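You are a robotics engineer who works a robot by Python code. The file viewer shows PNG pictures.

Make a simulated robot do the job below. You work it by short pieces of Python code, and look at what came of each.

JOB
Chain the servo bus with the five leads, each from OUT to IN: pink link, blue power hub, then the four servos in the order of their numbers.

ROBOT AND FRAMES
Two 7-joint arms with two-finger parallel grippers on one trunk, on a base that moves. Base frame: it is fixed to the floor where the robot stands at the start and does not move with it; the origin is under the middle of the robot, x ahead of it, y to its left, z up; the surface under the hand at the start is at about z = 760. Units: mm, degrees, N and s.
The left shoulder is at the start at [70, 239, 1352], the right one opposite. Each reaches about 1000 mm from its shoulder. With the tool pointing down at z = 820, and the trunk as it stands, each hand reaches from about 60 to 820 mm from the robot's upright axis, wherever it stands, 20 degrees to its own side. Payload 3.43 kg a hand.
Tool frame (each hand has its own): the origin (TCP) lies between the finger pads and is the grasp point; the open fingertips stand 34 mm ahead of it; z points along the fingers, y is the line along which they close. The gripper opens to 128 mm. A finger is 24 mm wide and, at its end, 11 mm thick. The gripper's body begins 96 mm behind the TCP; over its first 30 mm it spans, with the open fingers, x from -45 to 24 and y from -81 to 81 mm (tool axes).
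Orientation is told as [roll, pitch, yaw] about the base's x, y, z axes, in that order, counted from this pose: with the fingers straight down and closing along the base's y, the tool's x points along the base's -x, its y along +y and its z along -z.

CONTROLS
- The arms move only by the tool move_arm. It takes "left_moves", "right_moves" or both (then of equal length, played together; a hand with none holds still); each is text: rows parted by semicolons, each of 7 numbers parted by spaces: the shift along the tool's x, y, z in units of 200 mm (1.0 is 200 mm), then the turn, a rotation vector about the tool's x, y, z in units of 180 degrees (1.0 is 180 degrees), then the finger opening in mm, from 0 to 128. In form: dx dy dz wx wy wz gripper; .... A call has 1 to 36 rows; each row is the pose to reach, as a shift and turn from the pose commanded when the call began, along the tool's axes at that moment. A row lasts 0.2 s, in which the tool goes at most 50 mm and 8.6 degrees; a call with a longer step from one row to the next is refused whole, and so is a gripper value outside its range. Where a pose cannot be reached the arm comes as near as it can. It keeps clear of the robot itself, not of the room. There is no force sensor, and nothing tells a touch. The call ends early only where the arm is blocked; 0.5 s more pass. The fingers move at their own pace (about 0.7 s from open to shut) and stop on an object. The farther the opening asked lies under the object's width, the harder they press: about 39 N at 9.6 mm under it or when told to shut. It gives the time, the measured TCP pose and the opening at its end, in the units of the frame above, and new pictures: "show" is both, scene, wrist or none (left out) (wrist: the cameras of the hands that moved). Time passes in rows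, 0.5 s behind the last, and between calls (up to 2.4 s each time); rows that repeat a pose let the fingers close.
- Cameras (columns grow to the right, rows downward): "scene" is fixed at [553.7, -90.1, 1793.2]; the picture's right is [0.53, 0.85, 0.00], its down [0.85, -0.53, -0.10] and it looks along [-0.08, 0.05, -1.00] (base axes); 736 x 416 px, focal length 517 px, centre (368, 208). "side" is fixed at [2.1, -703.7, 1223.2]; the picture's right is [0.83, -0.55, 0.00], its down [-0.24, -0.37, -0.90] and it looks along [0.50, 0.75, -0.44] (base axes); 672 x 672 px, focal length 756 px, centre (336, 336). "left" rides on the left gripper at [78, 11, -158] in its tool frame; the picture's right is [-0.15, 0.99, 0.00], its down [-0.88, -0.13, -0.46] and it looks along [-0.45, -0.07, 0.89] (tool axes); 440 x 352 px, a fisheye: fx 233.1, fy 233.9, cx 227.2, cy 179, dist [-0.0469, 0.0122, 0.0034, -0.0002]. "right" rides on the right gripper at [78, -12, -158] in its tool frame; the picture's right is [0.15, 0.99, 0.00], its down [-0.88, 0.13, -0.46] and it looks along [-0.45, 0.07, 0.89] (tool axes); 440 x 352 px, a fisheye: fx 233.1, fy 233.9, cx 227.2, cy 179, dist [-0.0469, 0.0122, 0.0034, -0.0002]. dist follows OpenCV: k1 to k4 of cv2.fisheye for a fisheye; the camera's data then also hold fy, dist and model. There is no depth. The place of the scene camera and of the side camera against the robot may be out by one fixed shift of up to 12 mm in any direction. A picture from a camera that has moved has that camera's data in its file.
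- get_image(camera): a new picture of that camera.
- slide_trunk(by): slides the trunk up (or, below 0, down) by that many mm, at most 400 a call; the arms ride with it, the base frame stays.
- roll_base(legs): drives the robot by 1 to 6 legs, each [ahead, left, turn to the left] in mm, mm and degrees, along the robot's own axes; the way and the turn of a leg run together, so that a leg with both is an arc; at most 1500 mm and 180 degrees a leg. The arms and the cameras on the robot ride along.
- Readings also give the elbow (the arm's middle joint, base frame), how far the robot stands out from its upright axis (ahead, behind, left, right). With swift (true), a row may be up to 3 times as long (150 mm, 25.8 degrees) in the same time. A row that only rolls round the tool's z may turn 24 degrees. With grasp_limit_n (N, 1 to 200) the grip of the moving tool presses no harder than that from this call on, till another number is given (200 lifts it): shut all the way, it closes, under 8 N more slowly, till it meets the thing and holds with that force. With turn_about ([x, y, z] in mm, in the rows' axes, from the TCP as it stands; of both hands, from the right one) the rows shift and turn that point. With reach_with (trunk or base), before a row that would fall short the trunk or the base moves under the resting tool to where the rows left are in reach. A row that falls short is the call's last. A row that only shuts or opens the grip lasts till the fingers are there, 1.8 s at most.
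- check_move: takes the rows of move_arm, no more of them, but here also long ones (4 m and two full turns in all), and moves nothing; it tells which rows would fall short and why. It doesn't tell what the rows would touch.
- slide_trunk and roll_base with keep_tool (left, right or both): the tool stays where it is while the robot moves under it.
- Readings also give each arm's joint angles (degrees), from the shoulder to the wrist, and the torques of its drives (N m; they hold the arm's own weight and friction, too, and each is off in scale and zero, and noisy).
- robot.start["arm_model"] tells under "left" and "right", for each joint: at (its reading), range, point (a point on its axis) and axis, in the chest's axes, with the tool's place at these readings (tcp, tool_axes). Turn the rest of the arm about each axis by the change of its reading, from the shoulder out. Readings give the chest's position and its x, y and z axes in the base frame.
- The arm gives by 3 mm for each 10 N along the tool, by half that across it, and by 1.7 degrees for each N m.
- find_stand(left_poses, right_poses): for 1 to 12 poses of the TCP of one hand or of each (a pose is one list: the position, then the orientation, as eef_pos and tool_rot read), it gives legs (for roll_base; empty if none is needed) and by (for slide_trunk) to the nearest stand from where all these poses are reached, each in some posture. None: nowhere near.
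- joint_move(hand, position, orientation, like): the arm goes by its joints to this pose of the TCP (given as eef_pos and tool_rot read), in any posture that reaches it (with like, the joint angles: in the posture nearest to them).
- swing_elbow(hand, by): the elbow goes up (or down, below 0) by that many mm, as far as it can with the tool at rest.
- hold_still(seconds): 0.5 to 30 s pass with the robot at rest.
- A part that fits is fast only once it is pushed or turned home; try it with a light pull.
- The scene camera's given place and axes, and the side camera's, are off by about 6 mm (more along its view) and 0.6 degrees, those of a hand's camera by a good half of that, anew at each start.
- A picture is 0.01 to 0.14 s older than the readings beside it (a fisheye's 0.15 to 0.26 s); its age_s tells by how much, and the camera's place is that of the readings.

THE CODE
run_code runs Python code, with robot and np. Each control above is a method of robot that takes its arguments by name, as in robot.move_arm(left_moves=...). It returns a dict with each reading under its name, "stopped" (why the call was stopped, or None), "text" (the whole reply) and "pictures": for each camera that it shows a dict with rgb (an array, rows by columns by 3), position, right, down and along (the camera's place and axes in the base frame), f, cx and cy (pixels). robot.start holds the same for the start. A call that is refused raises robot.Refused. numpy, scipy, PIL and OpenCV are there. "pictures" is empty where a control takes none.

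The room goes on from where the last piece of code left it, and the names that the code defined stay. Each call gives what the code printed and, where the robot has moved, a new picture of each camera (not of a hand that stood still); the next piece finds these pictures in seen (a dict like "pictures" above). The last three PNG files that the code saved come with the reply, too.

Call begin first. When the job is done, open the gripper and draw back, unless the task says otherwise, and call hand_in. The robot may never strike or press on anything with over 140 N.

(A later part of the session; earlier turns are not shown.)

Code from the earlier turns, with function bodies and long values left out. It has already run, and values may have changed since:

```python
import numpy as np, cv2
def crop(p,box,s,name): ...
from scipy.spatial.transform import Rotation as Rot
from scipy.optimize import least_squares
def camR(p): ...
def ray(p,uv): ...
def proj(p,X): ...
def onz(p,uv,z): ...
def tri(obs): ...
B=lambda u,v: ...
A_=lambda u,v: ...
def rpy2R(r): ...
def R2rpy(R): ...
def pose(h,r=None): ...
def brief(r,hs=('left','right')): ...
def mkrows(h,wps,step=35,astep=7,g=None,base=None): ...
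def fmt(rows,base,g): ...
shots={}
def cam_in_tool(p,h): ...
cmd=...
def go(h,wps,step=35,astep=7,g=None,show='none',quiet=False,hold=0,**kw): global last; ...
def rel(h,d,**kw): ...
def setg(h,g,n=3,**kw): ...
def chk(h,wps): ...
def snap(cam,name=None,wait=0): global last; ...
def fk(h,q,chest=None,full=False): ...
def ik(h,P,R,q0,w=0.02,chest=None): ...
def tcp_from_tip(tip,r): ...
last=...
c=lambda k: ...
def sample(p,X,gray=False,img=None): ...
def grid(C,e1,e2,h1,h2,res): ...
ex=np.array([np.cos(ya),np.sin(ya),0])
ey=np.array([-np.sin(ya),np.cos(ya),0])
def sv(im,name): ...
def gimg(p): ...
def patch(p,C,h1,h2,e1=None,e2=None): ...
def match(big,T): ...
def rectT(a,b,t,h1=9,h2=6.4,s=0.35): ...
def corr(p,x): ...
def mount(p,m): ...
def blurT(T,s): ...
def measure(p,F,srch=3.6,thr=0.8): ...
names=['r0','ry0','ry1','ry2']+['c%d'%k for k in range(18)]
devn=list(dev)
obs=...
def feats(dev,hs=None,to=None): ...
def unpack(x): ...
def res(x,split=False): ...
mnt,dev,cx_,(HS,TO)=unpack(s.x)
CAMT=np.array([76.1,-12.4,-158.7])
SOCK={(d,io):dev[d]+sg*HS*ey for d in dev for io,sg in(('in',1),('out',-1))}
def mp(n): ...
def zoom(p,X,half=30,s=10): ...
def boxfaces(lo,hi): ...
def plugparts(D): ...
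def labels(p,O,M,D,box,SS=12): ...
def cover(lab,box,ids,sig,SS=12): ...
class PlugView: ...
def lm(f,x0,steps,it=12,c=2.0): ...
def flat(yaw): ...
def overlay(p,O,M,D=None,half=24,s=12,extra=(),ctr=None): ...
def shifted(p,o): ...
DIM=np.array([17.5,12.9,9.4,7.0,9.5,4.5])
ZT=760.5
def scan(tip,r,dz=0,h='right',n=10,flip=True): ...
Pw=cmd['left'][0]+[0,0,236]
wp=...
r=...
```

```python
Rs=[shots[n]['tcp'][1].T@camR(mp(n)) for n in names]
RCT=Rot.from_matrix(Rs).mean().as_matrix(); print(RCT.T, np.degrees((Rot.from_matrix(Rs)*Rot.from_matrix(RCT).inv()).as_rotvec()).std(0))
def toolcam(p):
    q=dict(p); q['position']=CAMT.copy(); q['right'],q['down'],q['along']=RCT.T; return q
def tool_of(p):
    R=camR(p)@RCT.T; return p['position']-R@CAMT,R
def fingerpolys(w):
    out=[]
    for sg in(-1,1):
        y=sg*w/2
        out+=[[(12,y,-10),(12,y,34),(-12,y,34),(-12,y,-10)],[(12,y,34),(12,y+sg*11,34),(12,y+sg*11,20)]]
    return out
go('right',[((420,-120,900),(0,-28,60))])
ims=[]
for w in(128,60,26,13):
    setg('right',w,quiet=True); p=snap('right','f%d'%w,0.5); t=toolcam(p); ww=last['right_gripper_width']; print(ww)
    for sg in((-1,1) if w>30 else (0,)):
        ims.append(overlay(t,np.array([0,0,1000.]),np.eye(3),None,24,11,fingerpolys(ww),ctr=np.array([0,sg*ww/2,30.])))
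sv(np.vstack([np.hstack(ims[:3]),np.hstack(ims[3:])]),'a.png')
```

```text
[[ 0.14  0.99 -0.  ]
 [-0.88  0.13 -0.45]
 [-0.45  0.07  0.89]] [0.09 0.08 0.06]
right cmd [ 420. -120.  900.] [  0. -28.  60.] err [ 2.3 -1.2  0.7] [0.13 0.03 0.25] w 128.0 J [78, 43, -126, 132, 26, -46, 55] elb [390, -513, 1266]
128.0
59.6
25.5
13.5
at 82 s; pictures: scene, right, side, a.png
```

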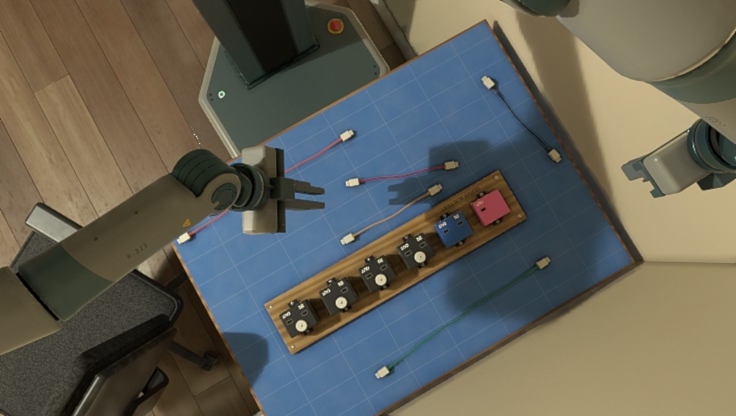

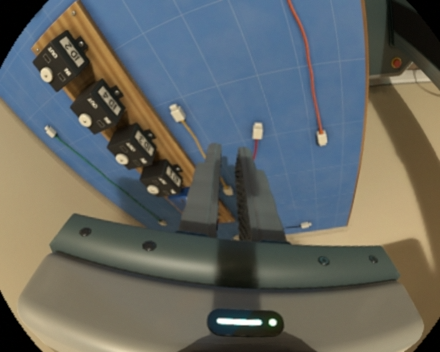

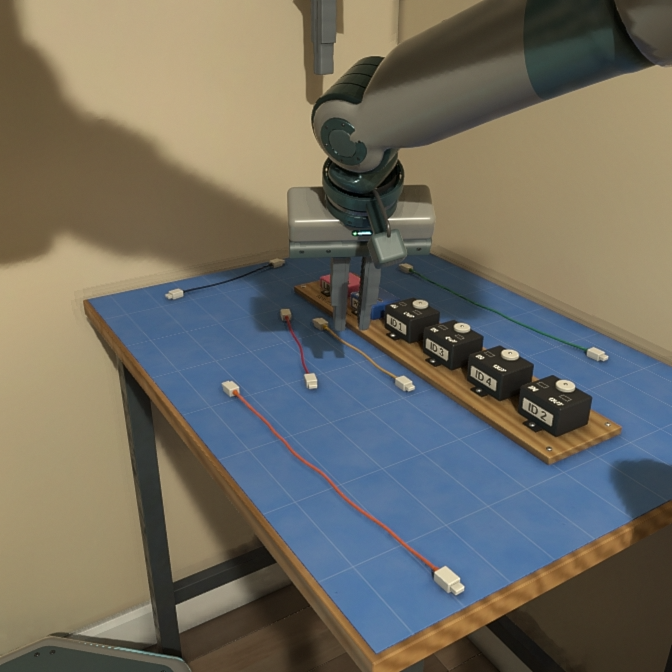

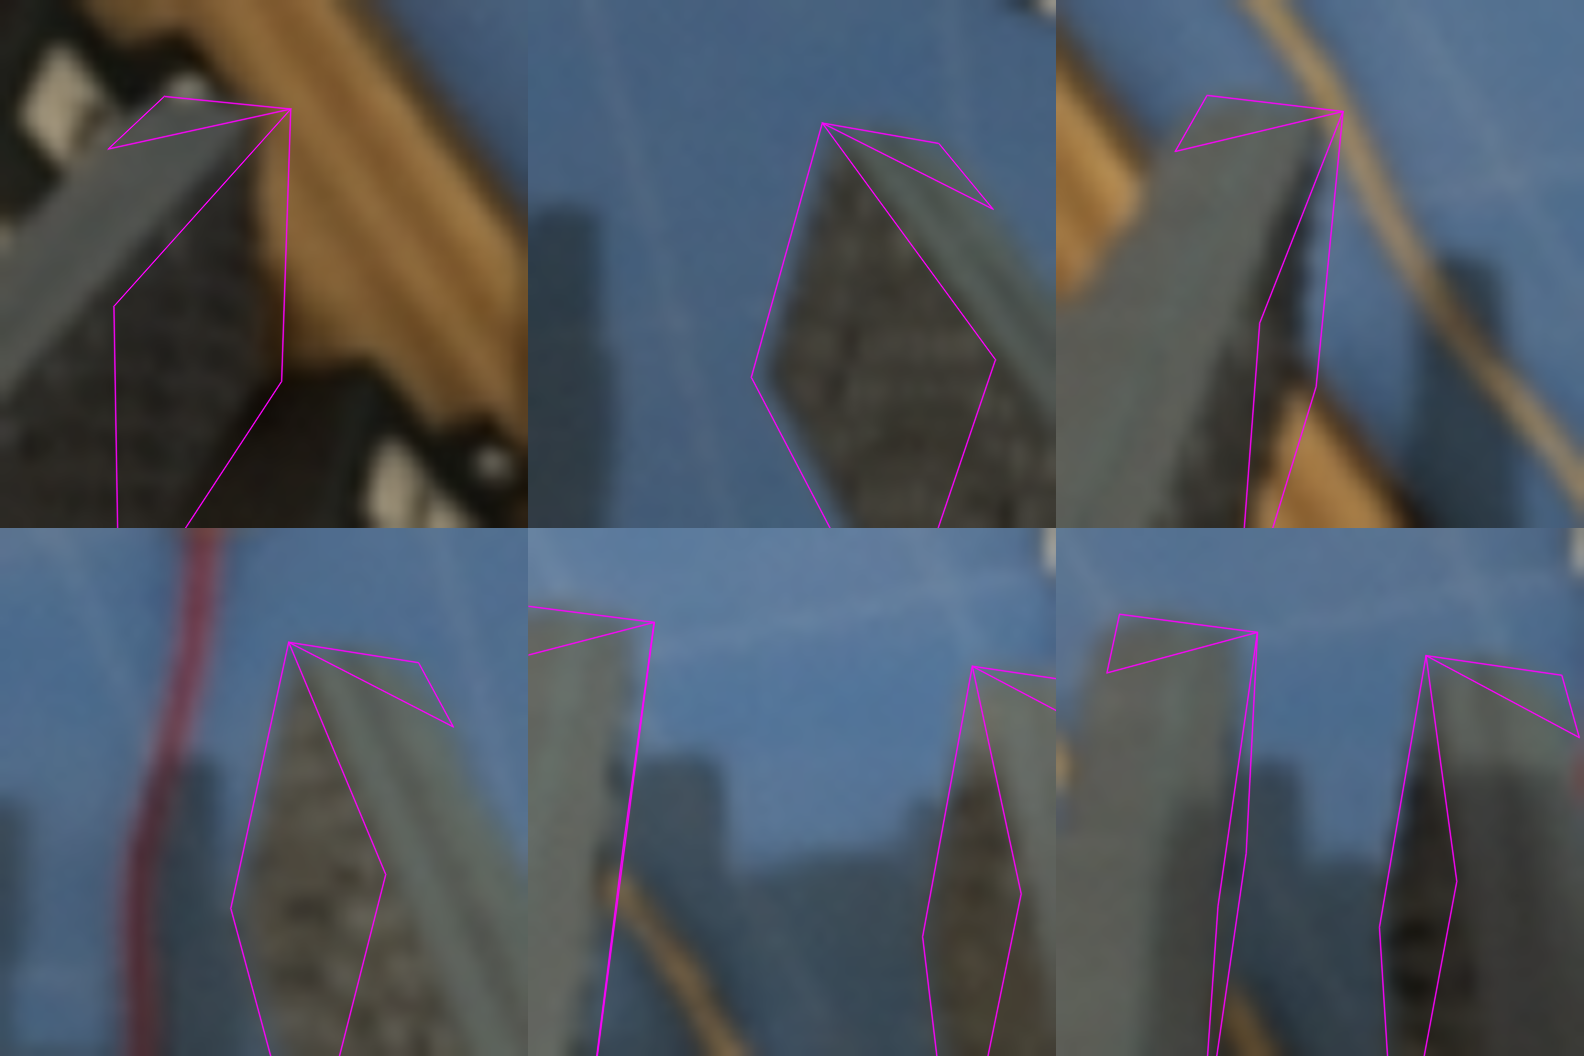

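```python
def hp(a): return cv2.GaussianBlur(a,(0,0),1.5)-cv2.GaussianBlur(a,(0,0),6)
for C,ns in[((455,-150),['r0','c15','c0']),((690,-60),['c2','c3','c12','c9','c16']),((690,70),['c1','c11','c12','c10']),((690,-220),['c6','c14','c7','c4'])]:
    sc_=[]; zs=np.arange(756,765,0.25)
    for z in zs:
        I=[hp(sample(mp(n),grid((*C,z),ex,ey,36,45,2),img=mp(n)['rgb'][...,0].astype(np.float32))).clip(-3,6).ravel() for n in ns]
        cc=np.corrcoef(I); sc_.append(cc[np.triu_indices(len(ns),1)].mean())
    print(C,zs[np.argmax(sc_)],max(sc_))
ZP=765.5
def fit_flat(p,O,yw,z=None,valid=None,rings=(4,3,2),D=None,rollM=np.eye(3)):
    z=ZP if z is None else z; x=np.array([O[0],O[1],yw],float); D=DIM if D is None else D
    for ring in rings:
        v=PlugView(p,np.r_[x[:2],z],flat(x[2])@rollM,D,valid=valid,ring=ring)
        x,r,H=lm(lambda x:v.resid(np.r_[x[:2],z],flat(x[2])@rollM,D),x,[.3,.3,1.5])
    return np.r_[x[:2],z],x[2],np.sqrt(np.mean(r**2))
X=onz(mp('c0'),(359,121),767); print(X,onz(mp('c17'),(164,8),767))
TH=24.
def grasp_pose(O,yw,th=None,cdev=0.7,ctab=0.3,up=0):
    th=TH if th is None else th
    R=rpy2R((0,-th,yw)); a=flat(yw)[:,0]
    tip=np.array([O[0],O[1],ZT+12*np.sin(np.radians(th))+ctab+up])-a*(12*np.cos(np.radians(th))+cdev)
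    return tip-34*R[:,2],R
O1=X+6*flat(68)[:,0]
P,R=grasp_pose(O1,68,up=45)
go('right',[(P+[0,0,40],R),(P,R)],g=34)
p=mount(snap('right','h1',0.5),mnt)
O1,y1,e=fit_flat(p,O1,68); print(O1,y1,e)
sv(overlay(p,O1,flat(y1),half=30),'a.png')
```

```text
(455, -150) 761.25 0.4753403400680951
(690, -60) 762.0 0.2769882016185846
(690, 70) 764.75 0.1665732367043727
(690, -220) 760.75 0.2530895751949206
[490.33 147.41 767.  ] [492.69 147.41 767.  ]
right cmd [483.03 129.34 841.74] [  0. -24.  68.] err [ 1.07  1.26 -0.04] [-0.13 -0.05  0.06] w 33.6 J [76, 5, -121, 99, 48, -44, 48] elb [480, -248, 1226]
[496.11 152.13 765.5 ] 68.28288942811787 1.0576740584335282
at 86 s; pictures: scene, right, side, a.png
```

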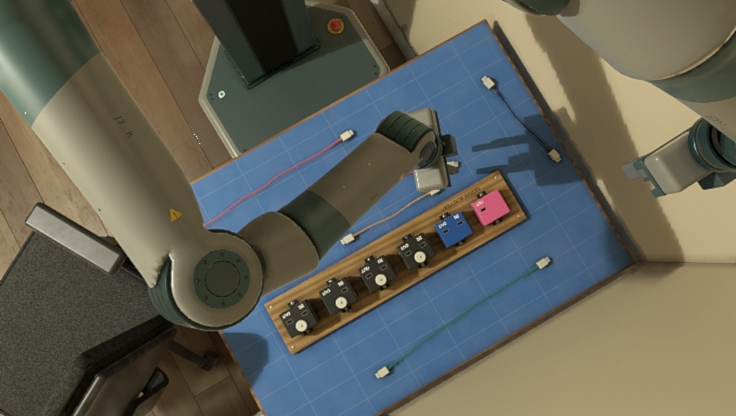

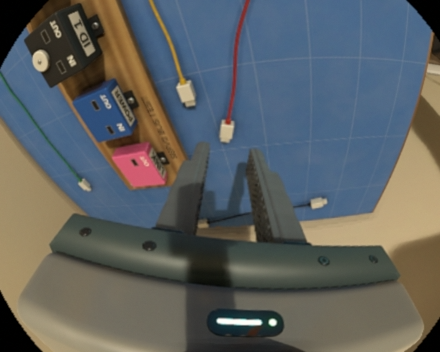

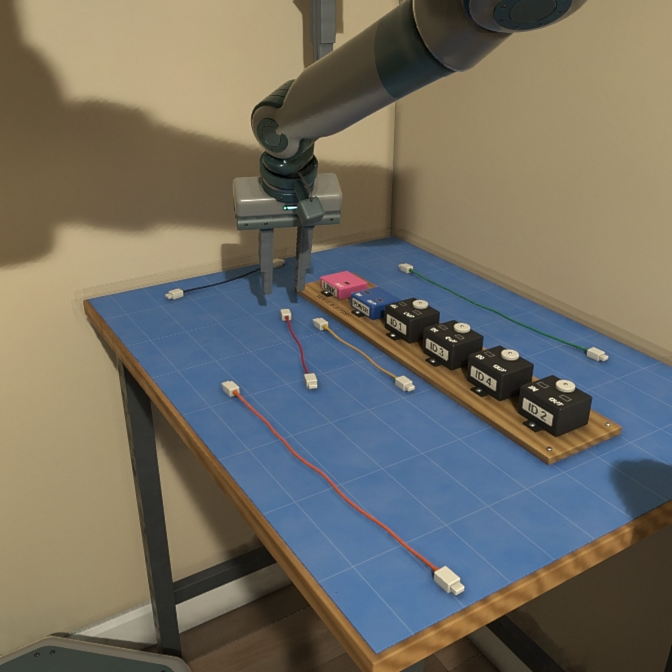

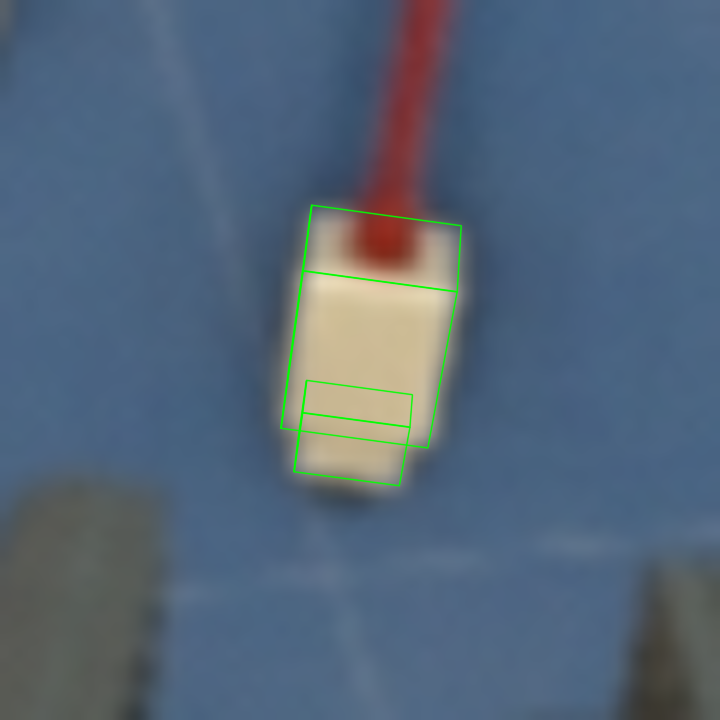

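```python
ZT=761.0; ZP=765.8
def locate(p,skip=(),verbose=True,thr=0.8):
    q=mount(p,mnt); P,R=p['tcp']
    Rb=R@RCT; d=np.degrees(Rot.from_matrix(Rb@camR(q).T).as_rotvec())
    q=corr(q,np.r_[0.35*(P+R@CAMT-q['position']),0.4*d])
    F={k:v for k,v in feats(dev).items() if k not in skip and k[:2] not in skip}; x=np.zeros(6); r=np.zeros(1)
    for it in range(2):
        o=measure(corr(q,x),F,srch=3 if it==0 else 1.6,thr=thr); ks=list(o)
        if not ks: break
        A=np.array([F[k] for k in ks]); U=np.array([o[k][0] for k in ks])
        s=least_squares(lambda x:np.r_[((proj(corr(q,x),A)-U)/0.1).ravel(),x[:3]/0.55,x[3:]/0.08],x,loss='soft_l1',f_scale=1.5); x=s.x; r=(proj(corr(q,x),A)-U)
    q=corr(q,x); q['nf']=len(ks)
    if verbose: print(' locate n=%d rms %.2f'%(len(ks),np.sqrt(np.mean(r**2))),x,'tool-cmd',tool_of(q)[0]-p['cmd'][0],np.degrees(Rot.from_matrix(tool_of(q)[1]@p['cmd'][1].T).as_rotvec()))
    return q
def look(name=None,**kw):
    q=locate(snap('right',name,0.5),**kw)
    if name: shots[name+'L']=q
    return q
p=locate(shots['h1']); O1,y1,e=fit_flat(p,O1,y1,rings=(2,2)); print(O1,y1,e)
P,R=grasp_pose(O1,y1,up=5)
go('right',[(P,R)],step=15,g=30)
p=look('h2'); O2,y2,e=fit_flat(p,O1,y1,rings=(2,2)); print(O2,y2,e)
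Pt,Rt=tool_of(p)
sv(overlay(p,O2,flat(y2),half=36,extra=[Pt+np.array(V)@Rt.T for V in fingerpolys(32)]),'a.png')
```

```text
locate n=5 rms 0.03 [-2.21  0.75  0.45  0.08  0.02  0.03] tool-cmd [-2.13  1.87  0.07] [-0.08  0.01  0.11]
[494.48 153.79 765.8 ] 68.2306543851187 1.0456055346581075
right cmd [485.02 130.12 802.24] [ -0.   -24.    68.23] err [-0.62 -0.42  0.16] [-0.09  0.04 -0.13] w 29.2 J [72, 4, -122, 94, 46, -41, 47] elb [472, -241, 1202]
 locate n=0 rms 0.00 [0. 0. 0. 0. 0. 0.] tool-cmd [-0.6   0.13  0.1 ] [-0.08  0.04 -0.17]
[497.48 154.22 765.8 ] 68.74592500788864 0.898386481128117
at 87 s; pictures: scene, right, side, a.png
```

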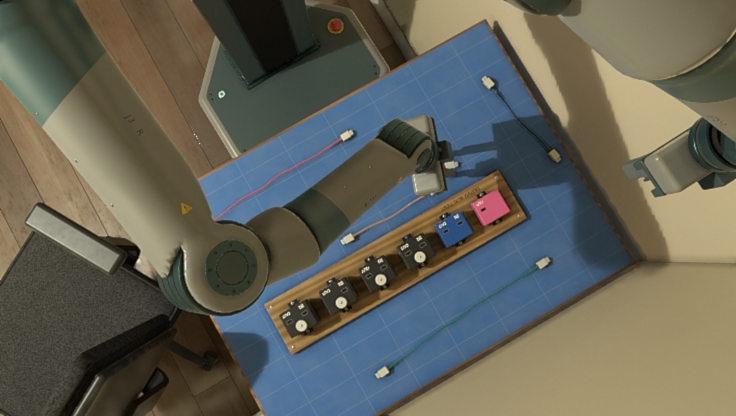

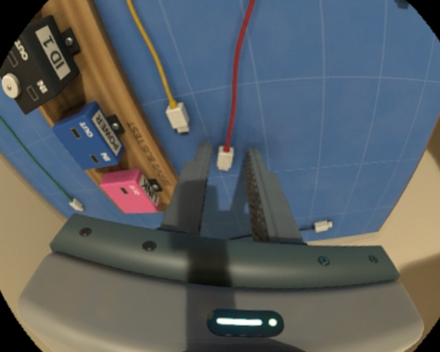

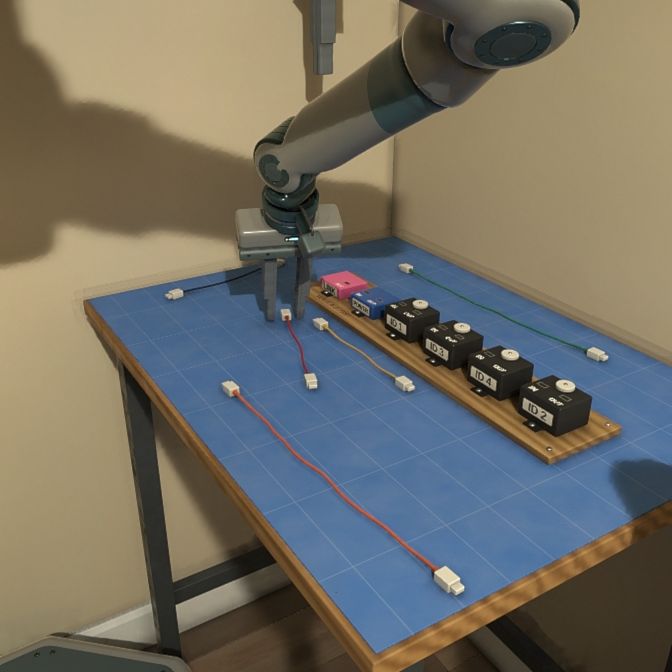

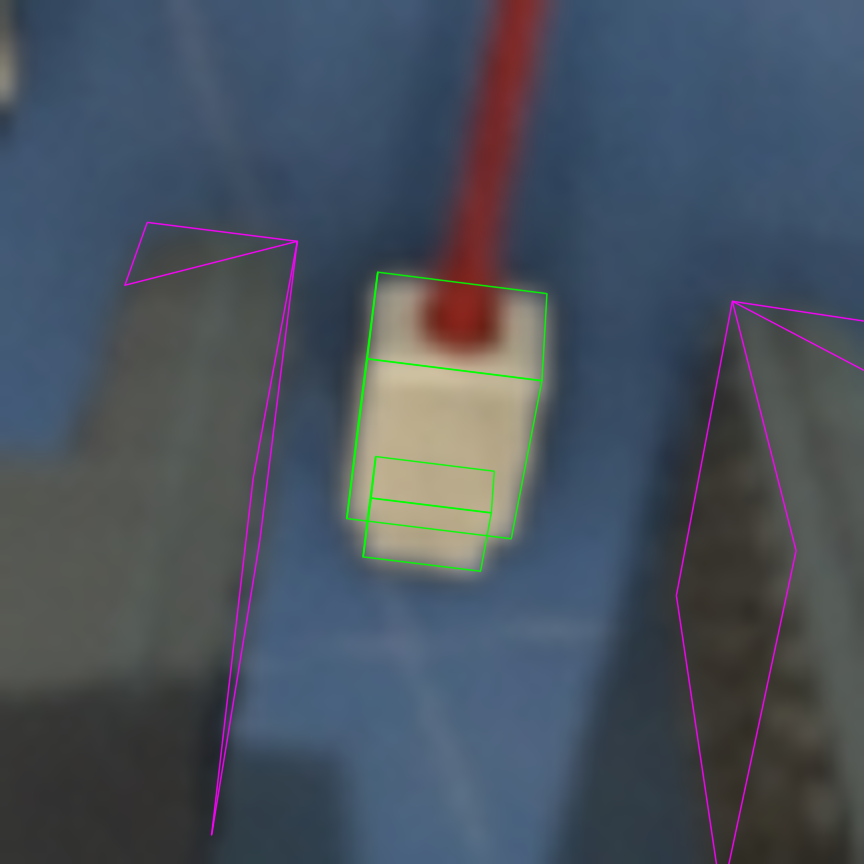

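```python
extra=['h1','h2','f128','f60','p0','p1','p2','hi0']
for n in extra:
    p=mount(shots[n],mnt); F=feats(dev); o=measure(p,F,srch=6)
    print(n,shots[n]['tcp'][0],R2rpy(shots[n]['tcp'][1]),len(o))
    for k in o: print('    ',k,onz(p,o[k][0],F[k][2])-F[k],round(float(o[k][1]),2))
```

```text
h1 [484.2 130.6 841.8] [ -0.1 -23.9  68.1] 5
     ('link', 'out', 't') [ 0.98 -2.05  0.  ] 0.95
     ('pw', 'in', 't') [ 1.01 -1.82  0.  ] 0.98
     ('pw', 'out', 't') [ 1.1  -1.57  0.  ] 0.96
     ('1', 'in', 't') [ 1.08 -1.2   0.  ] 0.98
     ('1', 'out', 't') [ 1.12 -1.09  0.  ] 0.97
h2 [484.4 129.8 802.5] [  0.  -23.9  68.1] 5
     ('link', 'out', 't') [3.36 0.06 0.  ] 0.93
     ('pw', 'in', 't') [3.39 0.02 0.  ] 0.98
     ('pw', 'out', 't') [ 3.29 -0.11  0.  ] 0.96
     ('1', 'in', 't') [ 3.35 -0.29  0.  ] 0.99
     ('1', 'out', 't') [ 3.3  -0.48  0.  ] 0.94
f128 [ 420.1 -121.1  899.2] [  0.1 -28.1  60.2] 4
     ('4', 'in', 't') [2.72 0.09 0.  ] 0.97
     ('4', 'out', 't') [3.03 0.07 0.  ] 0.97
     ('2', 'in', 't') [ 2.94 -0.09  0.  ] 0.98
     ('2', 'out', 't') [ 2.89 -0.24  0.  ] 0.97
f60 [ 420.3 -120.4  899.2] [  0.2 -28.   60. ] 4
     ('4', 'in', 't') [0.25 0.3  0.  ] 0.98
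     ('4', 'out', 't') [0.34 0.49 0.  ] 0.96
     ('2', 'in', 't') [0.53 0.62 0.  ] 0.99
     ('2', 'out', 't') [0.6  0.62 0.  ] 0.97
p0 [495.2 -83.8 818.5] [ -0.3 -41.8 -39.7] 0
p1 [509.7 -24.1 817.1] [ -0.2 -42.2   0. ] 0
p2 [474.2  37.1 818.5] [  0.1 -42.   45. ] 0
hi0 [ 480.7 -129.  1020. ] [ 0.   0.  -0.1] 4
     ('3', 'in', 't') [ 0.05 -0.47  0.  ] 0.96
     ('3', 'out', 't') [-0.03 -0.16  0.  ] 0.9
     ('4', 'in', 't') [0.04 0.13 0.  ] 0.97
     ('4', 'out', 't') [0.13 0.33 0.  ] 0.92
at 87 s; pictures: none, as the robot has not moved
```

```python
def run_ba(names_):
    global mnt,dev,cx_,CAMT,RCT,SOCK,names,obs
    names=names_
    for n in names:
        if n not in cx_:
            cx_[n]=np.zeros(6); obs[n]=measure(mp(n),feats(dev),srch=6)
    def un(x): return x[:6],{d:x[6+3*i:9+3*i] for i,d in enumerate(devn)},{n:x[30+6*i:36+6*i] for i,n in enumerate(names)},x[24:27],RCT@Rot.from_rotvec(np.radians(x[27:30])).as_matrix()
    def res(x,split=False):
        m,dv,cc,ct,rc=un(x); F=feats(dv); r=[];pr=[m[:3]/3.,m[3:]/0.4]
        for n in names:
            p=corr(mount(shots[n],m),cc[n])
            if obs[n]:
                ks=list(obs[n]); r.append(((proj(p,np.array([F[k] for k in ks]))-np.array([obs[n][k][0] for k in ks]))/0.08).ravel())
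            P,R=shots[n]['tcp']
            pr+= [cc[n][:3]/0.8,cc[n][3:]/0.1,(P+R@ct-p['position'])/0.8,np.degrees(Rot.from_matrix(R@rc@camR(p).T).as_rotvec())/0.1]
        return (np.concatenate(r),pr) if split else np.concatenate(r+pr)
    x0=np.r_[mnt,np.concatenate([dev[d] for d in devn]),CAMT,0,0,0,np.concatenate([cx_[n] for n in names])]
    s=least_squares(res,x0,loss='soft_l1',f_scale=2.5,x_scale='jac',max_nfev=15); r,pr=res(s.x,True); mnt,dev,cx_,CAMT,RCT=un(s.x)
    SOCK={(d,io):dev[d]+sg*HS*ey for d in dev for io,sg in(('in',1),('out',-1))}
    print('rms',np.sqrt(np.mean(r**2))*0.08,'mnt',mnt,'CAMT',CAMT,s.x[27:30]); print([np.std(pr[2+k::4],0) for k in range(4)])
    print(np.sqrt(np.diag(np.linalg.inv(s.jac.T@s.jac)))[[0,1,2,3,4,5,6,7,8,24,25,26]])
    for d in dev: print(d,dev[d])
run_ba(names+['h1','h2','f128','f60','f26','f13','hi0'])
for n in names[4:]:
    p=mp(n); print(n,len(obs[n]),'tool-cmd',tool_of(p)[0]-shots[n]['cmd'][0],np.degrees(Rot.from_matrix(tool_of(p)[1]@shots[n]['cmd'][1].T).as_rotvec()))
```

```text
rms 0.060754906317270055 mnt [-0.31  1.09  2.66  0.03 -0.04  0.2 ] CAMT [  75.68  -11.41 -157.68] [-0.07 -0.02 -0.  ]
[array([0.71, 0.98, 0.76]), array([0.5 , 0.43, 0.49]), array([0.9 , 1.11, 0.85]), array([0.5 , 0.36, 0.63])]
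[0.28 0.35 0.34 0.04 0.03 0.03 0.26 0.28 0.41 0.29 0.29 0.39]
link [601.72 166.04 788.7 ]
pw [598.58  80.91 792.61]
1 [595.43  -4.22 806.74]
3 [592.3  -89.32 806.78]
4 [ 589.16 -174.41  806.8 ]
2 [ 586.01 -259.46  806.85]
c0 6 tool-cmd [0.18 1.   0.49] [-0.01  0.04  0.01]
c1 9 tool-cmd [-1.38 -0.95 -0.69] [ 0.13 -0.17  0.06]
c2 12 tool-cmd [-1.17  0.97 -0.09] [ 0.17 -0.16  0.1 ]
c3 12 tool-cmd [ 0.46 -1.52 -0.3 ] [ 0.17 -0.15  0.06]
c4 12 tool-cmd [ 0.57 -0.95 -0.27] [0.05 0.03 0.04]
c5 6 tool-cmd [1.08 0.76 0.73] [-0.01  0.12 -0.09]
c6 8 tool-cmd [-0.48  0.99 -0.39] [ 0.07  0.04 -0.12]
c7 5 tool-cmd [ 0.59 -0.18 -1.39] [ 0.19 -0.09 -0.14]
c8 8 tool-cmd [ 1.02 -0.43 -0.51] [ 0.2  -0.03 -0.15]
c9 9 tool-cmd [ 0.    0.45 -0.04] [ 0.14 -0.06 -0.14]
c10 7 tool-cmd [ 0.02  0.7  -0.49] [ 0.14 -0.06 -0.13]
c11 9 tool-cmd [-0.35  0.72 -0.52] [-0.01  0.1  -0.19]
c12 11 tool-cmd [-0.78  0.58 -0.41] [-0.05  0.28  0.13]
c13 10 tool-cmd [ 0.15 -0.05  0.45] [ 0.07  0.25 -0.05]
c14 8 tool-cmd [-0.25 -1.32 -0.57] [ 0.09 -0.11 -0.09]
c15 8 tool-cmd [ 0.48 -0.57 -0.49] [ 0.18  0.22 -0.14]
c16 5 tool-cmd [0.06 0.51 0.07] [0.19 0.08 0.23]
c17 6 tool-cmd [-0.75  0.31  0.  ] [-0.17  0.16 -0.03]
h1 5 tool-cmd [-0.45  1.49 -0.05] [-0.14  0.    0.1 ]
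h2 5 tool-cmd [-1.72  0.2  -0.46] [-0.09  0.09 -0.1 ]
f128 4 tool-cmd [-0.47 -1.72  0.42] [0.14 0.03 0.18]
f60 4 tool-cmd [ 0.16 -0.64 -0.01] [0.2  0.14 0.08]
f26 4 tool-cmd [-0.1  -1.06  0.24] [0.27 0.17 0.13]
f13 4 tool-cmd [-0.99 -0.97  0.67] [ 0.12 -0.14  0.16]
hi0 4 tool-cmd [0.14 0.73 0.13] [ 0.    0.01 -0.09]
at 87 s; pictures: none, as the robot has not moved
```

```python
ZT=760.5; ZP=765.4
def locate(p,skip=(),verbose=True,thr=0.8,wc=0.4):
    q=mount(p,mnt); x0=np.zeros(6)
    for (P,R),w in((p['tcp'],(1-wc)/2),(p['cmd'],wc)):
        x0+=w*np.r_[P+R@CAMT-q['position'],np.degrees(Rot.from_matrix(R@RCT@camR(q).T).as_rotvec())]
    q=corr(q,x0)
    F={k:v for k,v in feats(dev).items() if k not in skip and k[:2] not in skip}; x=np.zeros(6); r=np.zeros(1)
    for it in range(2):
        o=measure(corr(q,x),F,srch=4 if it==0 else 1.6,thr=thr); ks=list(o)
        if not ks: break
        A=np.array([F[k] for k in ks]); U=np.array([o[k][0] for k in ks])
        s=least_squares(lambda x:np.r_[((proj(corr(q,x),A)-U)/0.08).ravel(),x[:3]/0.5,x[3:]/0.07],x,loss='soft_l1',f_scale=1.5); x=s.x; r=(proj(corr(q,x),A)-U)
    q=corr(q,x); q['nf']=len(ks); q['ks']=ks
    if verbose: print(' locate n=%d rms %.2f'%(len(ks),np.sqrt(np.mean(r**2))),x,'tool-cmd',tool_of(q)[0]-p['cmd'][0],np.degrees(Rot.from_matrix(tool_of(q)[1]@p['cmd'][1].T).as_rotvec()))
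    return q
for n in('h1','h2'):
    p=locate(shots[n]); O2,y2,e=fit_flat(p,O2,y2,rings=(3,2,2)); print(O2,y2,e)
def servo(p,P,R,**kw):
    Pt,Rt=tool_of(p); Pc,Rc=cmd['right']
    return go('right',[(Pc+(P-Pt),R@Rt.T@Rc)],**kw)
P,R=grasp_pose(O2,y2); servo(p,P,R,step=3,g=24)
p=look('h3'); O3,y3,e=fit_flat(p,O2,y2,rings=(2,2)); print(O3,y3,e)
Pt,Rt=tool_of(p); print('target-tool',grasp_pose(O3,y3)[0]-Pt)
sv(overlay(p,O3,flat(y3),half=36,extra=[Pt+np.array(V)@Rt.T for V in fingerpolys(26)]),'a.png')
```

```text
locate n=5 rms 0.04 [-0.5   0.85  0.23 -0.01  0.02  0.08] tool-cmd [-0.44  1.44 -0.03] [-0.1   0.01  0.12]
[495.59 154.5  765.4 ] 68.34694665332196 1.05950940570261
 locate n=5 rms 0.01 [-1.21  0.17 -0.51 -0.01  0.05  0.03] tool-cmd [-1.73  0.13 -0.49] [-0.06  0.08 -0.06]
[495.55 154.9  765.4 ] 68.73075769069959 0.8873217830790159
right cmd [488.04 131.01 797.23] [ -0.05 -24.09  68.82] err [1.36 0.29 0.37] [-0.25  0.15 -0.3 ] w 24.6 J [72, 4, -123, 92, 47, -40, 45] elb [471, -240, 1202]
 locate n=4 rms 0.02 [-0.94 -0.19 -0.46 -0.01  0.05  0.03] tool-cmd [-0.89  0.09 -0.26] [-0.15  0.14 -0.15]
[495.53 154.89 765.4 ] 68.6043874527472 0.8513902244331618
target-tool [-0.92  0.06 -0.22]
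at 88 s; pictures: scene, right, side, a.png
```

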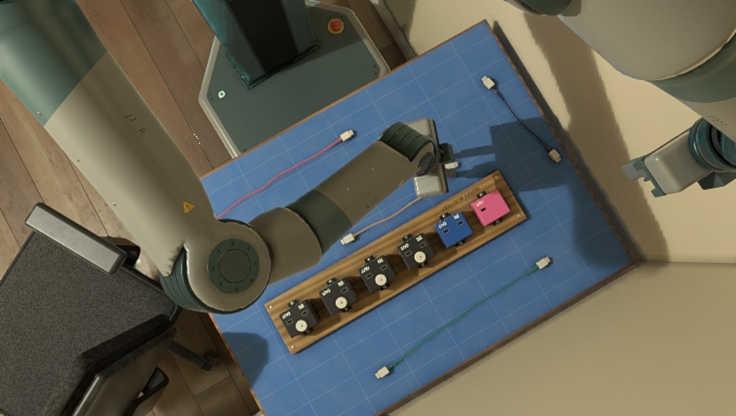

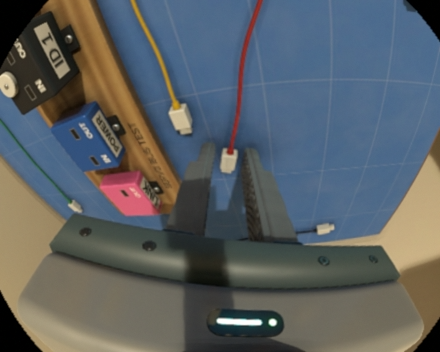

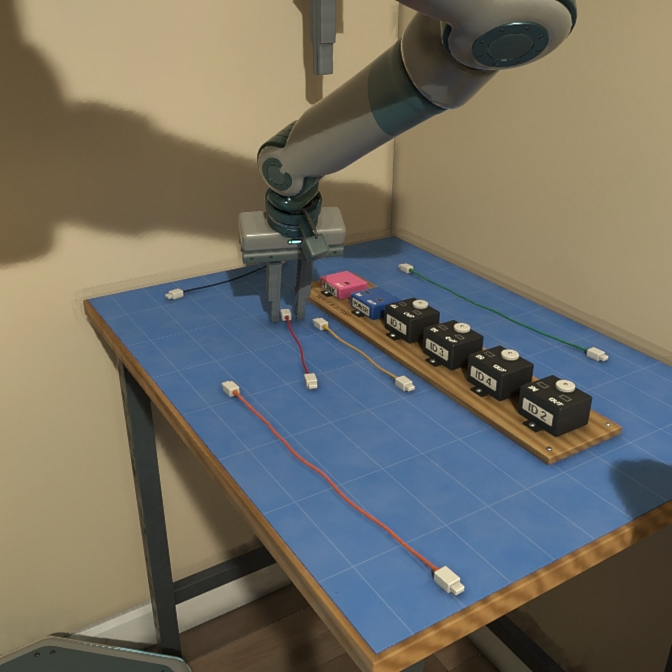

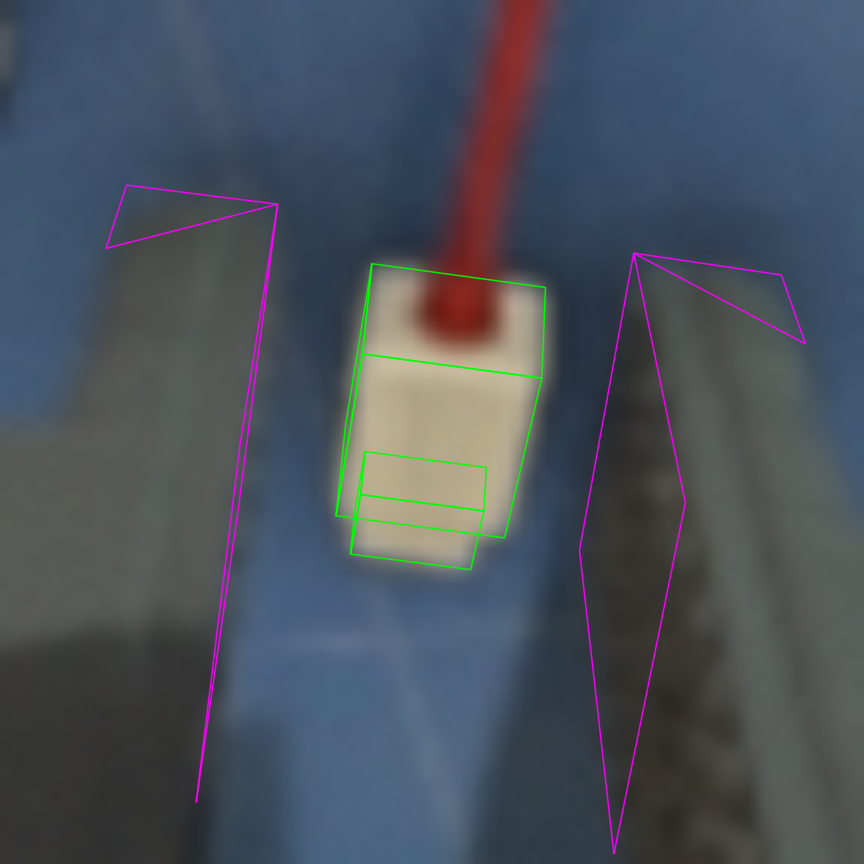

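```python
P,R=grasp_pose(O3,y3); servo(p,P,R,g=18,hold=2)
setg('right',0,4)
p=look('g1'); O4,y4,e=fit_flat(p,O3,y3,rings=(2,2)); print(O4,y4,e)
Pt,Rt=tool_of(p); Oh=Rt.T@(O4-Pt); Mh=Rt.T@flat(y4); print('in hand',Oh,Mh)
i1=overlay(p,O4,flat(y4),half=24,extra=[Pt+np.array(V)@Rt.T for V in fingerpolys(13)])
rel('right',(0,0,40),step=10)
p=look('g2'); t=toolcam(p)
i2=overlay(t,Oh,Mh,half=24,extra=fingerpolys(13))
sv(np.hstack([i1,i2]),'a.png')
```

```text
right cmd [487.12 131.07 797.  ] [ -0.08 -24.19  68.79] err [ 0.08 -0.37 -0.8 ] [ 0.22 -0.   -0.25] w 17.5 J [71, 4, -122, 93, 46, -40, 46] elb [471, -243, 1197]
right cmd [487.12 131.07 797.  ] [ -0.08 -24.19  68.79] err [ 0.28 -0.37 -0.7 ] [ 0.25  0.08 -0.21] w 12.0 J [71, 4, -122, 92, 46, -40, 46] elb [471, -243, 1198]
 locate n=4 rms 0.03 [-0.91  0.18 -0.46  0.05  0.04 -0.02] tool-cmd [-0.88  0.67 -0.93] [ 0.15  0.12 -0.12]
[495.15 155.68 765.4 ] 69.2574816275267 1.7870843119464703
in hand [-10.66   0.37  38.47] [[-0.91  0.01 -0.41]
 [ 0.01  1.    0.  ]
 [ 0.41 -0.   -0.91]]
right cmd [487.12 131.07 837.  ] [ -0.08 -24.19  68.79] err [-0.62 -1.17 -1.  ] [ 0.25  0.08 -0.21] w 12.0 J [76, 5, -122, 98, 48, -42, 47] elb [482, -250, 1228]
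 locate n=5 rms 0.01 [-0.92  0.25  0.48  0.05  0.01  0.01] tool-cmd [-1.48 -0.02  0.43] [ 0.16  0.07 -0.08]
at 93 s; pictures: scene, right, side, a.png
```

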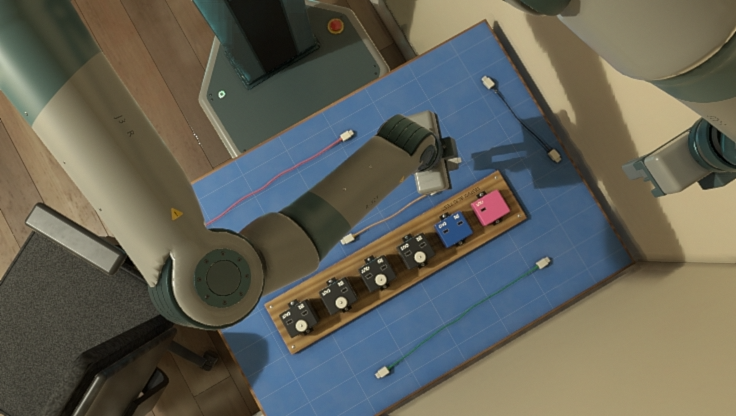

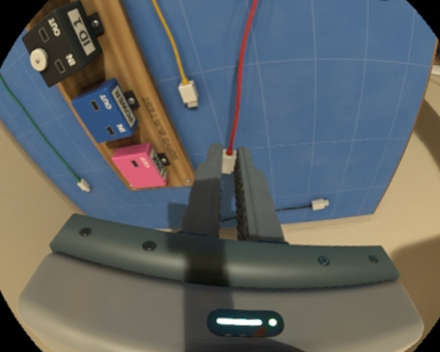

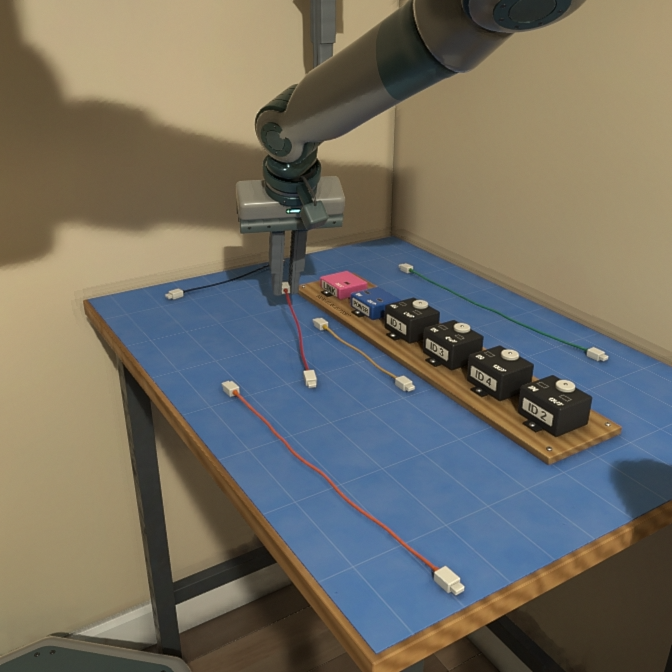

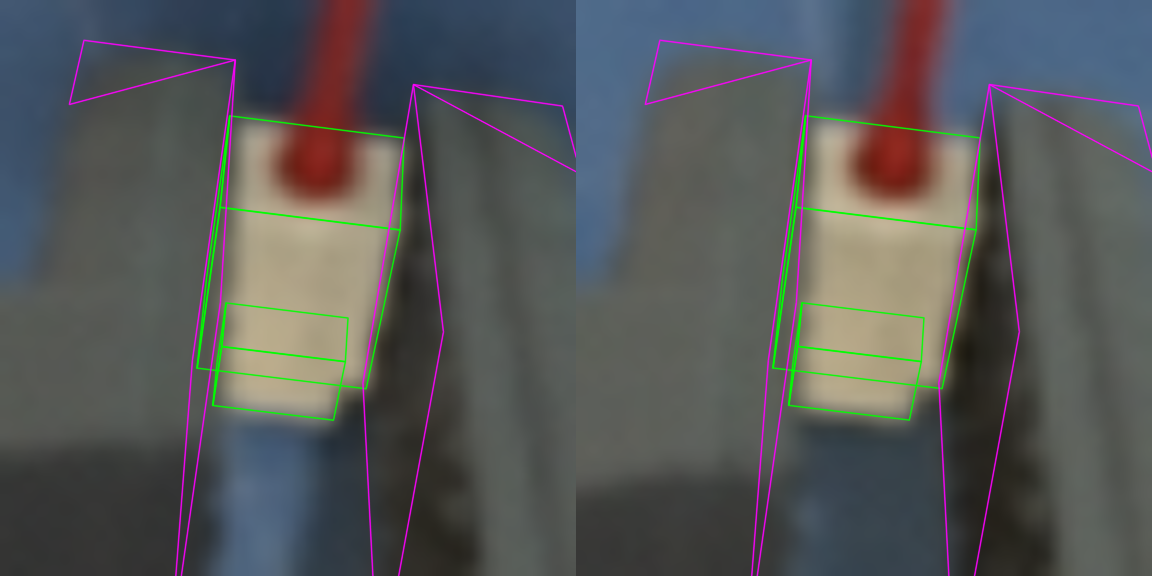

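```python
def fingermask(p,w=13.,m=0.9):
    t=toolcam(p); lab=np.zeros((352*4,440*4),np.uint8)
    for sg in(-1,):
        V=np.array([[x,sg*y,z] for x in(-12,12) for y in(w/2-m,w/2+12) for z in(-20,35)],float)
        cv2.fillConvexPoly(lab,cv2.convexHull(np.round((proj(t,V)+0.5)*4).astype(np.int32)),1)
    return ~(cv2.dilate(cv2.resize(lab*255,(440,352),interpolation=cv2.INTER_AREA),np.ones((1,2)))>20)
def inhand(x): return np.array(x[:3]),Rot.from_rotvec([0,np.radians(x[3]),0]).as_matrix()@np.array([[-1,0,0],[0,1,0],[0,0,-1.]])
def fit_hand(p,x0,sig=(0.4,0.5,0.4,1.5),wt=6):
    t=toolcam(p); x0=np.array(x0,float); x=x0.copy(); val=fingermask(p)
    for it in range(2):
        v=PlugView(t,*inhand(x),DIM,valid=val,ring=2)
        x,r,H=lm(lambda x:np.r_[v.resid(*inhand(x),DIM),np.tile((x-x0)/sig,wt)],x,[.3,.3,.3,1.5])
    return x,np.sqrt(np.mean(r**2))
print(inhand([0,0,0,24])[1])
Pt,Rt=tool_of(shots['g1L']); print(Rt.T@(O3-Pt))
hx0=np.r_[Rt.T@(O3-Pt),24.1]
for n in('g1','g2'): print(fit_hand(shots[n],hx0))
hx=fit_hand(shots['g2'],hx0)[0]
def plugwp(O,yw,pt):
    R=rpy2R((0,pt,yw)); return np.array(O,float)-R@hx[:3],R
def plugpath(a,b,n):
    a=np.array(a,float);b=np.array(b,float); return [plugwp((a+(b-a)*i/n)[:3],*(a+(b-a)*i/n)[3:]) for i in range(1,n+1)]
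a=(495,155,805,69,-24); b=(510,140,835,120,-10); c_=(530,140,845,178,10); d_=(560,150,835,178,66)
wp=plugpath(a,b,3)+plugpath(b,c_,3)+plugpath(c_,d_,3); r=chk('right',wp)
```

```text
[[-0.91  0.   -0.41]
 [ 0.    1.    0.  ]
 [ 0.41  0.   -0.91]]
[-10.12  -0.26  38.22]
(array([-10.56,  -0.08,  38.14,  24.35]), np.float64(0.7694597206131126))
(array([-10.44,  -0.09,  37.96,  24.29]), np.float64(0.8455839658279735))
every row is in reach
at 93 s; pictures: scene, side
```

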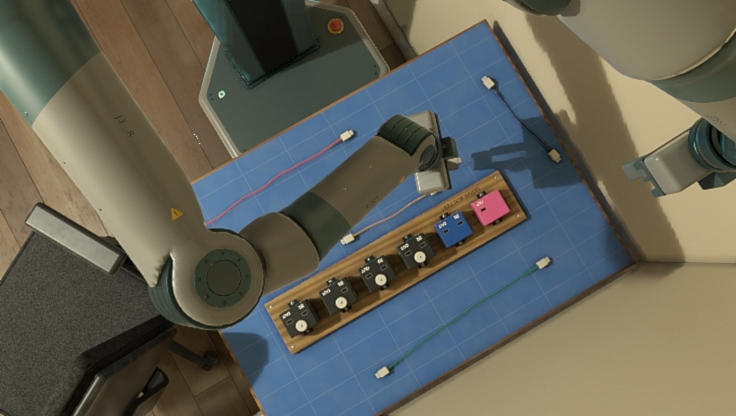

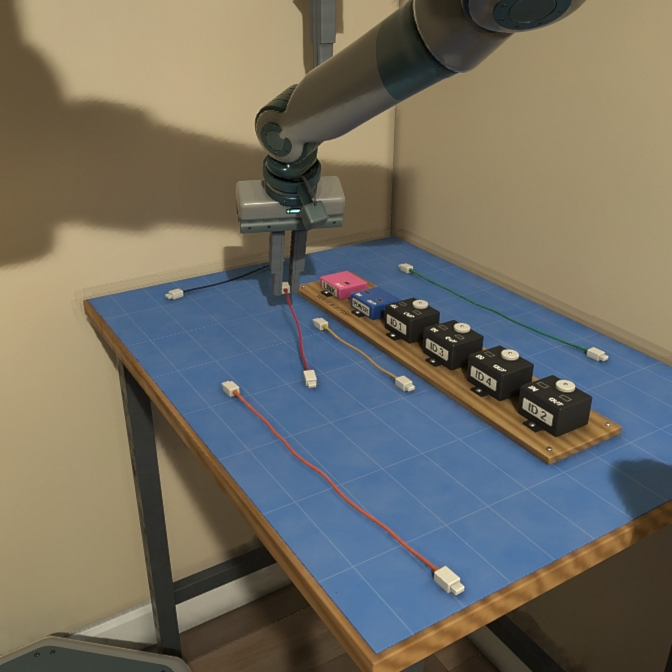

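```python
go('right',plugpath(a,b,3)+plugpath(b,c_,3),astep=6)
p=snap('side',wait=0.5); crop(p,(200,180,460,420),4,'a.png')
```

```text
right cmd [533.69 139.78 884.2 ] [  0.  10. 178.] err [-0.59  0.92 -0.9 ] [0.  0.1 0.1] w 12.0 J [85, -9, -122, 86, 75, -60, -76] elb [486, -146, 1297]
at 98 s; pictures: scene, right, side, a.png
```

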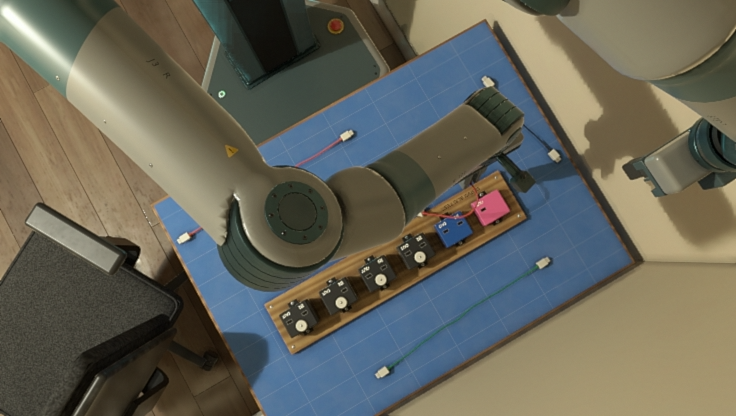

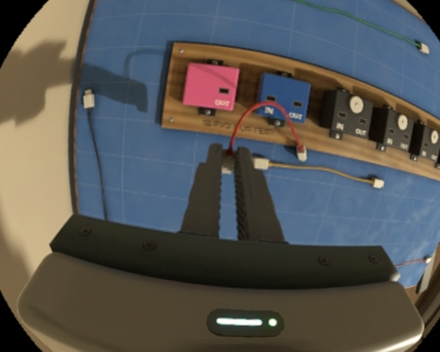

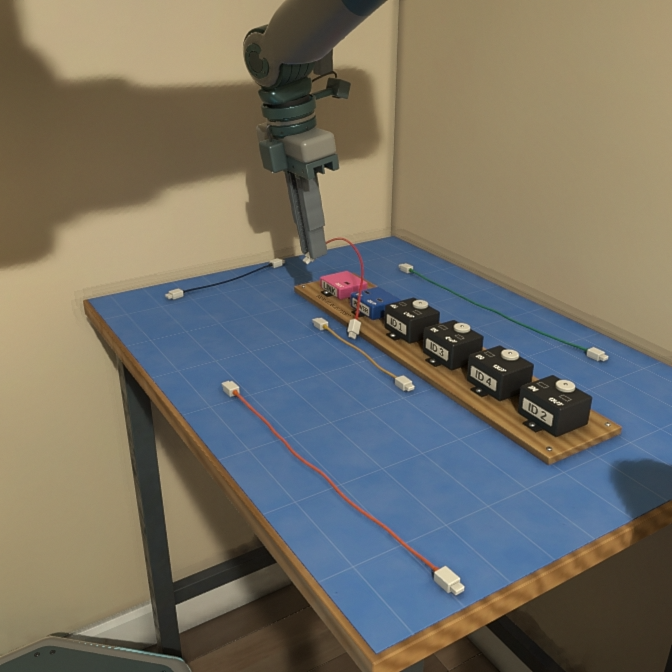

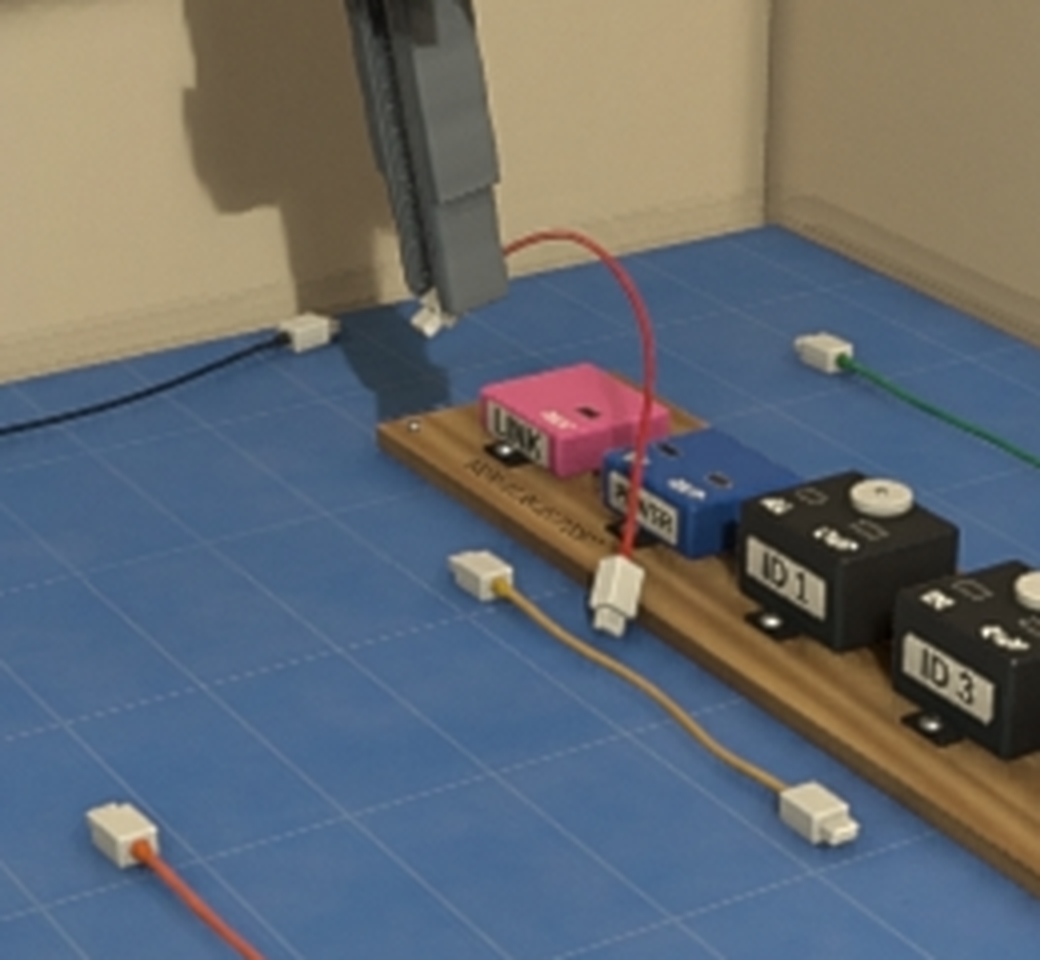

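```python
YB=-2.1
def ins_pose(O,hx,yb=YB):
    R=rpy2R((0,90-hx[3],180+yb)); return np.array(O,float)-R@hx[:3],R
Sk=SOCK[('link','out')]; print(Sk)
go('right',plugpath(c_,(570,148,832,177.9,90-hx[3]),4),astep=6)
go('right',[ins_pose(Sk+[0,0,7+15],hx)],step=12)
p=look('i1'); hx1,e=fit_hand(p,hx); print(hx1,e)
def sockpoly(Sk,a=5.75,b=3.2): return [Sk+i*a*ey+j*b*ex for i,j in((1,1),(1,-1),(-1,-1),(-1,1))]
def plug_world(p,hx):
    Pt,Rt=tool_of(p); O,M=inhand(hx); return Pt+Rt@O,Rt@M
O,M=plug_world(p,hx1); print('tip-sock',O+7*M[:,0]-Sk,M)
i1=overlay(p,O,M,half=30,extra=[sockpoly(Sk)],ctr=O+[0,0,-8])
ps_=snap('side'); i2=cv2.resize(ps_['rgb'][190:370,260:440],None,fx=4,fy=4,interpolation=cv2.INTER_CUBIC)
sv(np.hstack([i1,i2]),'a.png')
```

```text
[601.13 150.01 788.7 ]
right cmd [539.71 149.02 857.13] [  0.    65.71 177.9 ] err [-0.11 -0.72  1.27] [-0.13 -0.08  0.13] w 12.0 J [58, -11, -124, 85, 0, -100, -56] elb [412, -130, 1116]
right cmd [570.84 151.03 835.83] [  0.    65.71 177.9 ] err [-0.04 -0.13 -0.73] [-0.17 -0.08 -0.06] w 12.0 J [55, -11, -121, 77, -3, -93, -58] elb [402, -133, 1101]
 locate n=4 rms 0.03 [-0.37  0.64 -0.37  0.02  0.04  0.04] tool-cmd [-0.2   0.64 -1.05] [-0.08 -0.02  0.06]
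[-10.55  -0.17  38.02  26.71] 0.5032403802414941
tip-sock [ 0.12  0.69 13.85] [[ 0.04 -0.04 -1.  ]
 [-0.   -1.    0.04]
 [-1.    0.   -0.04]]
at 103 s; pictures: scene, right, side, a.png
```

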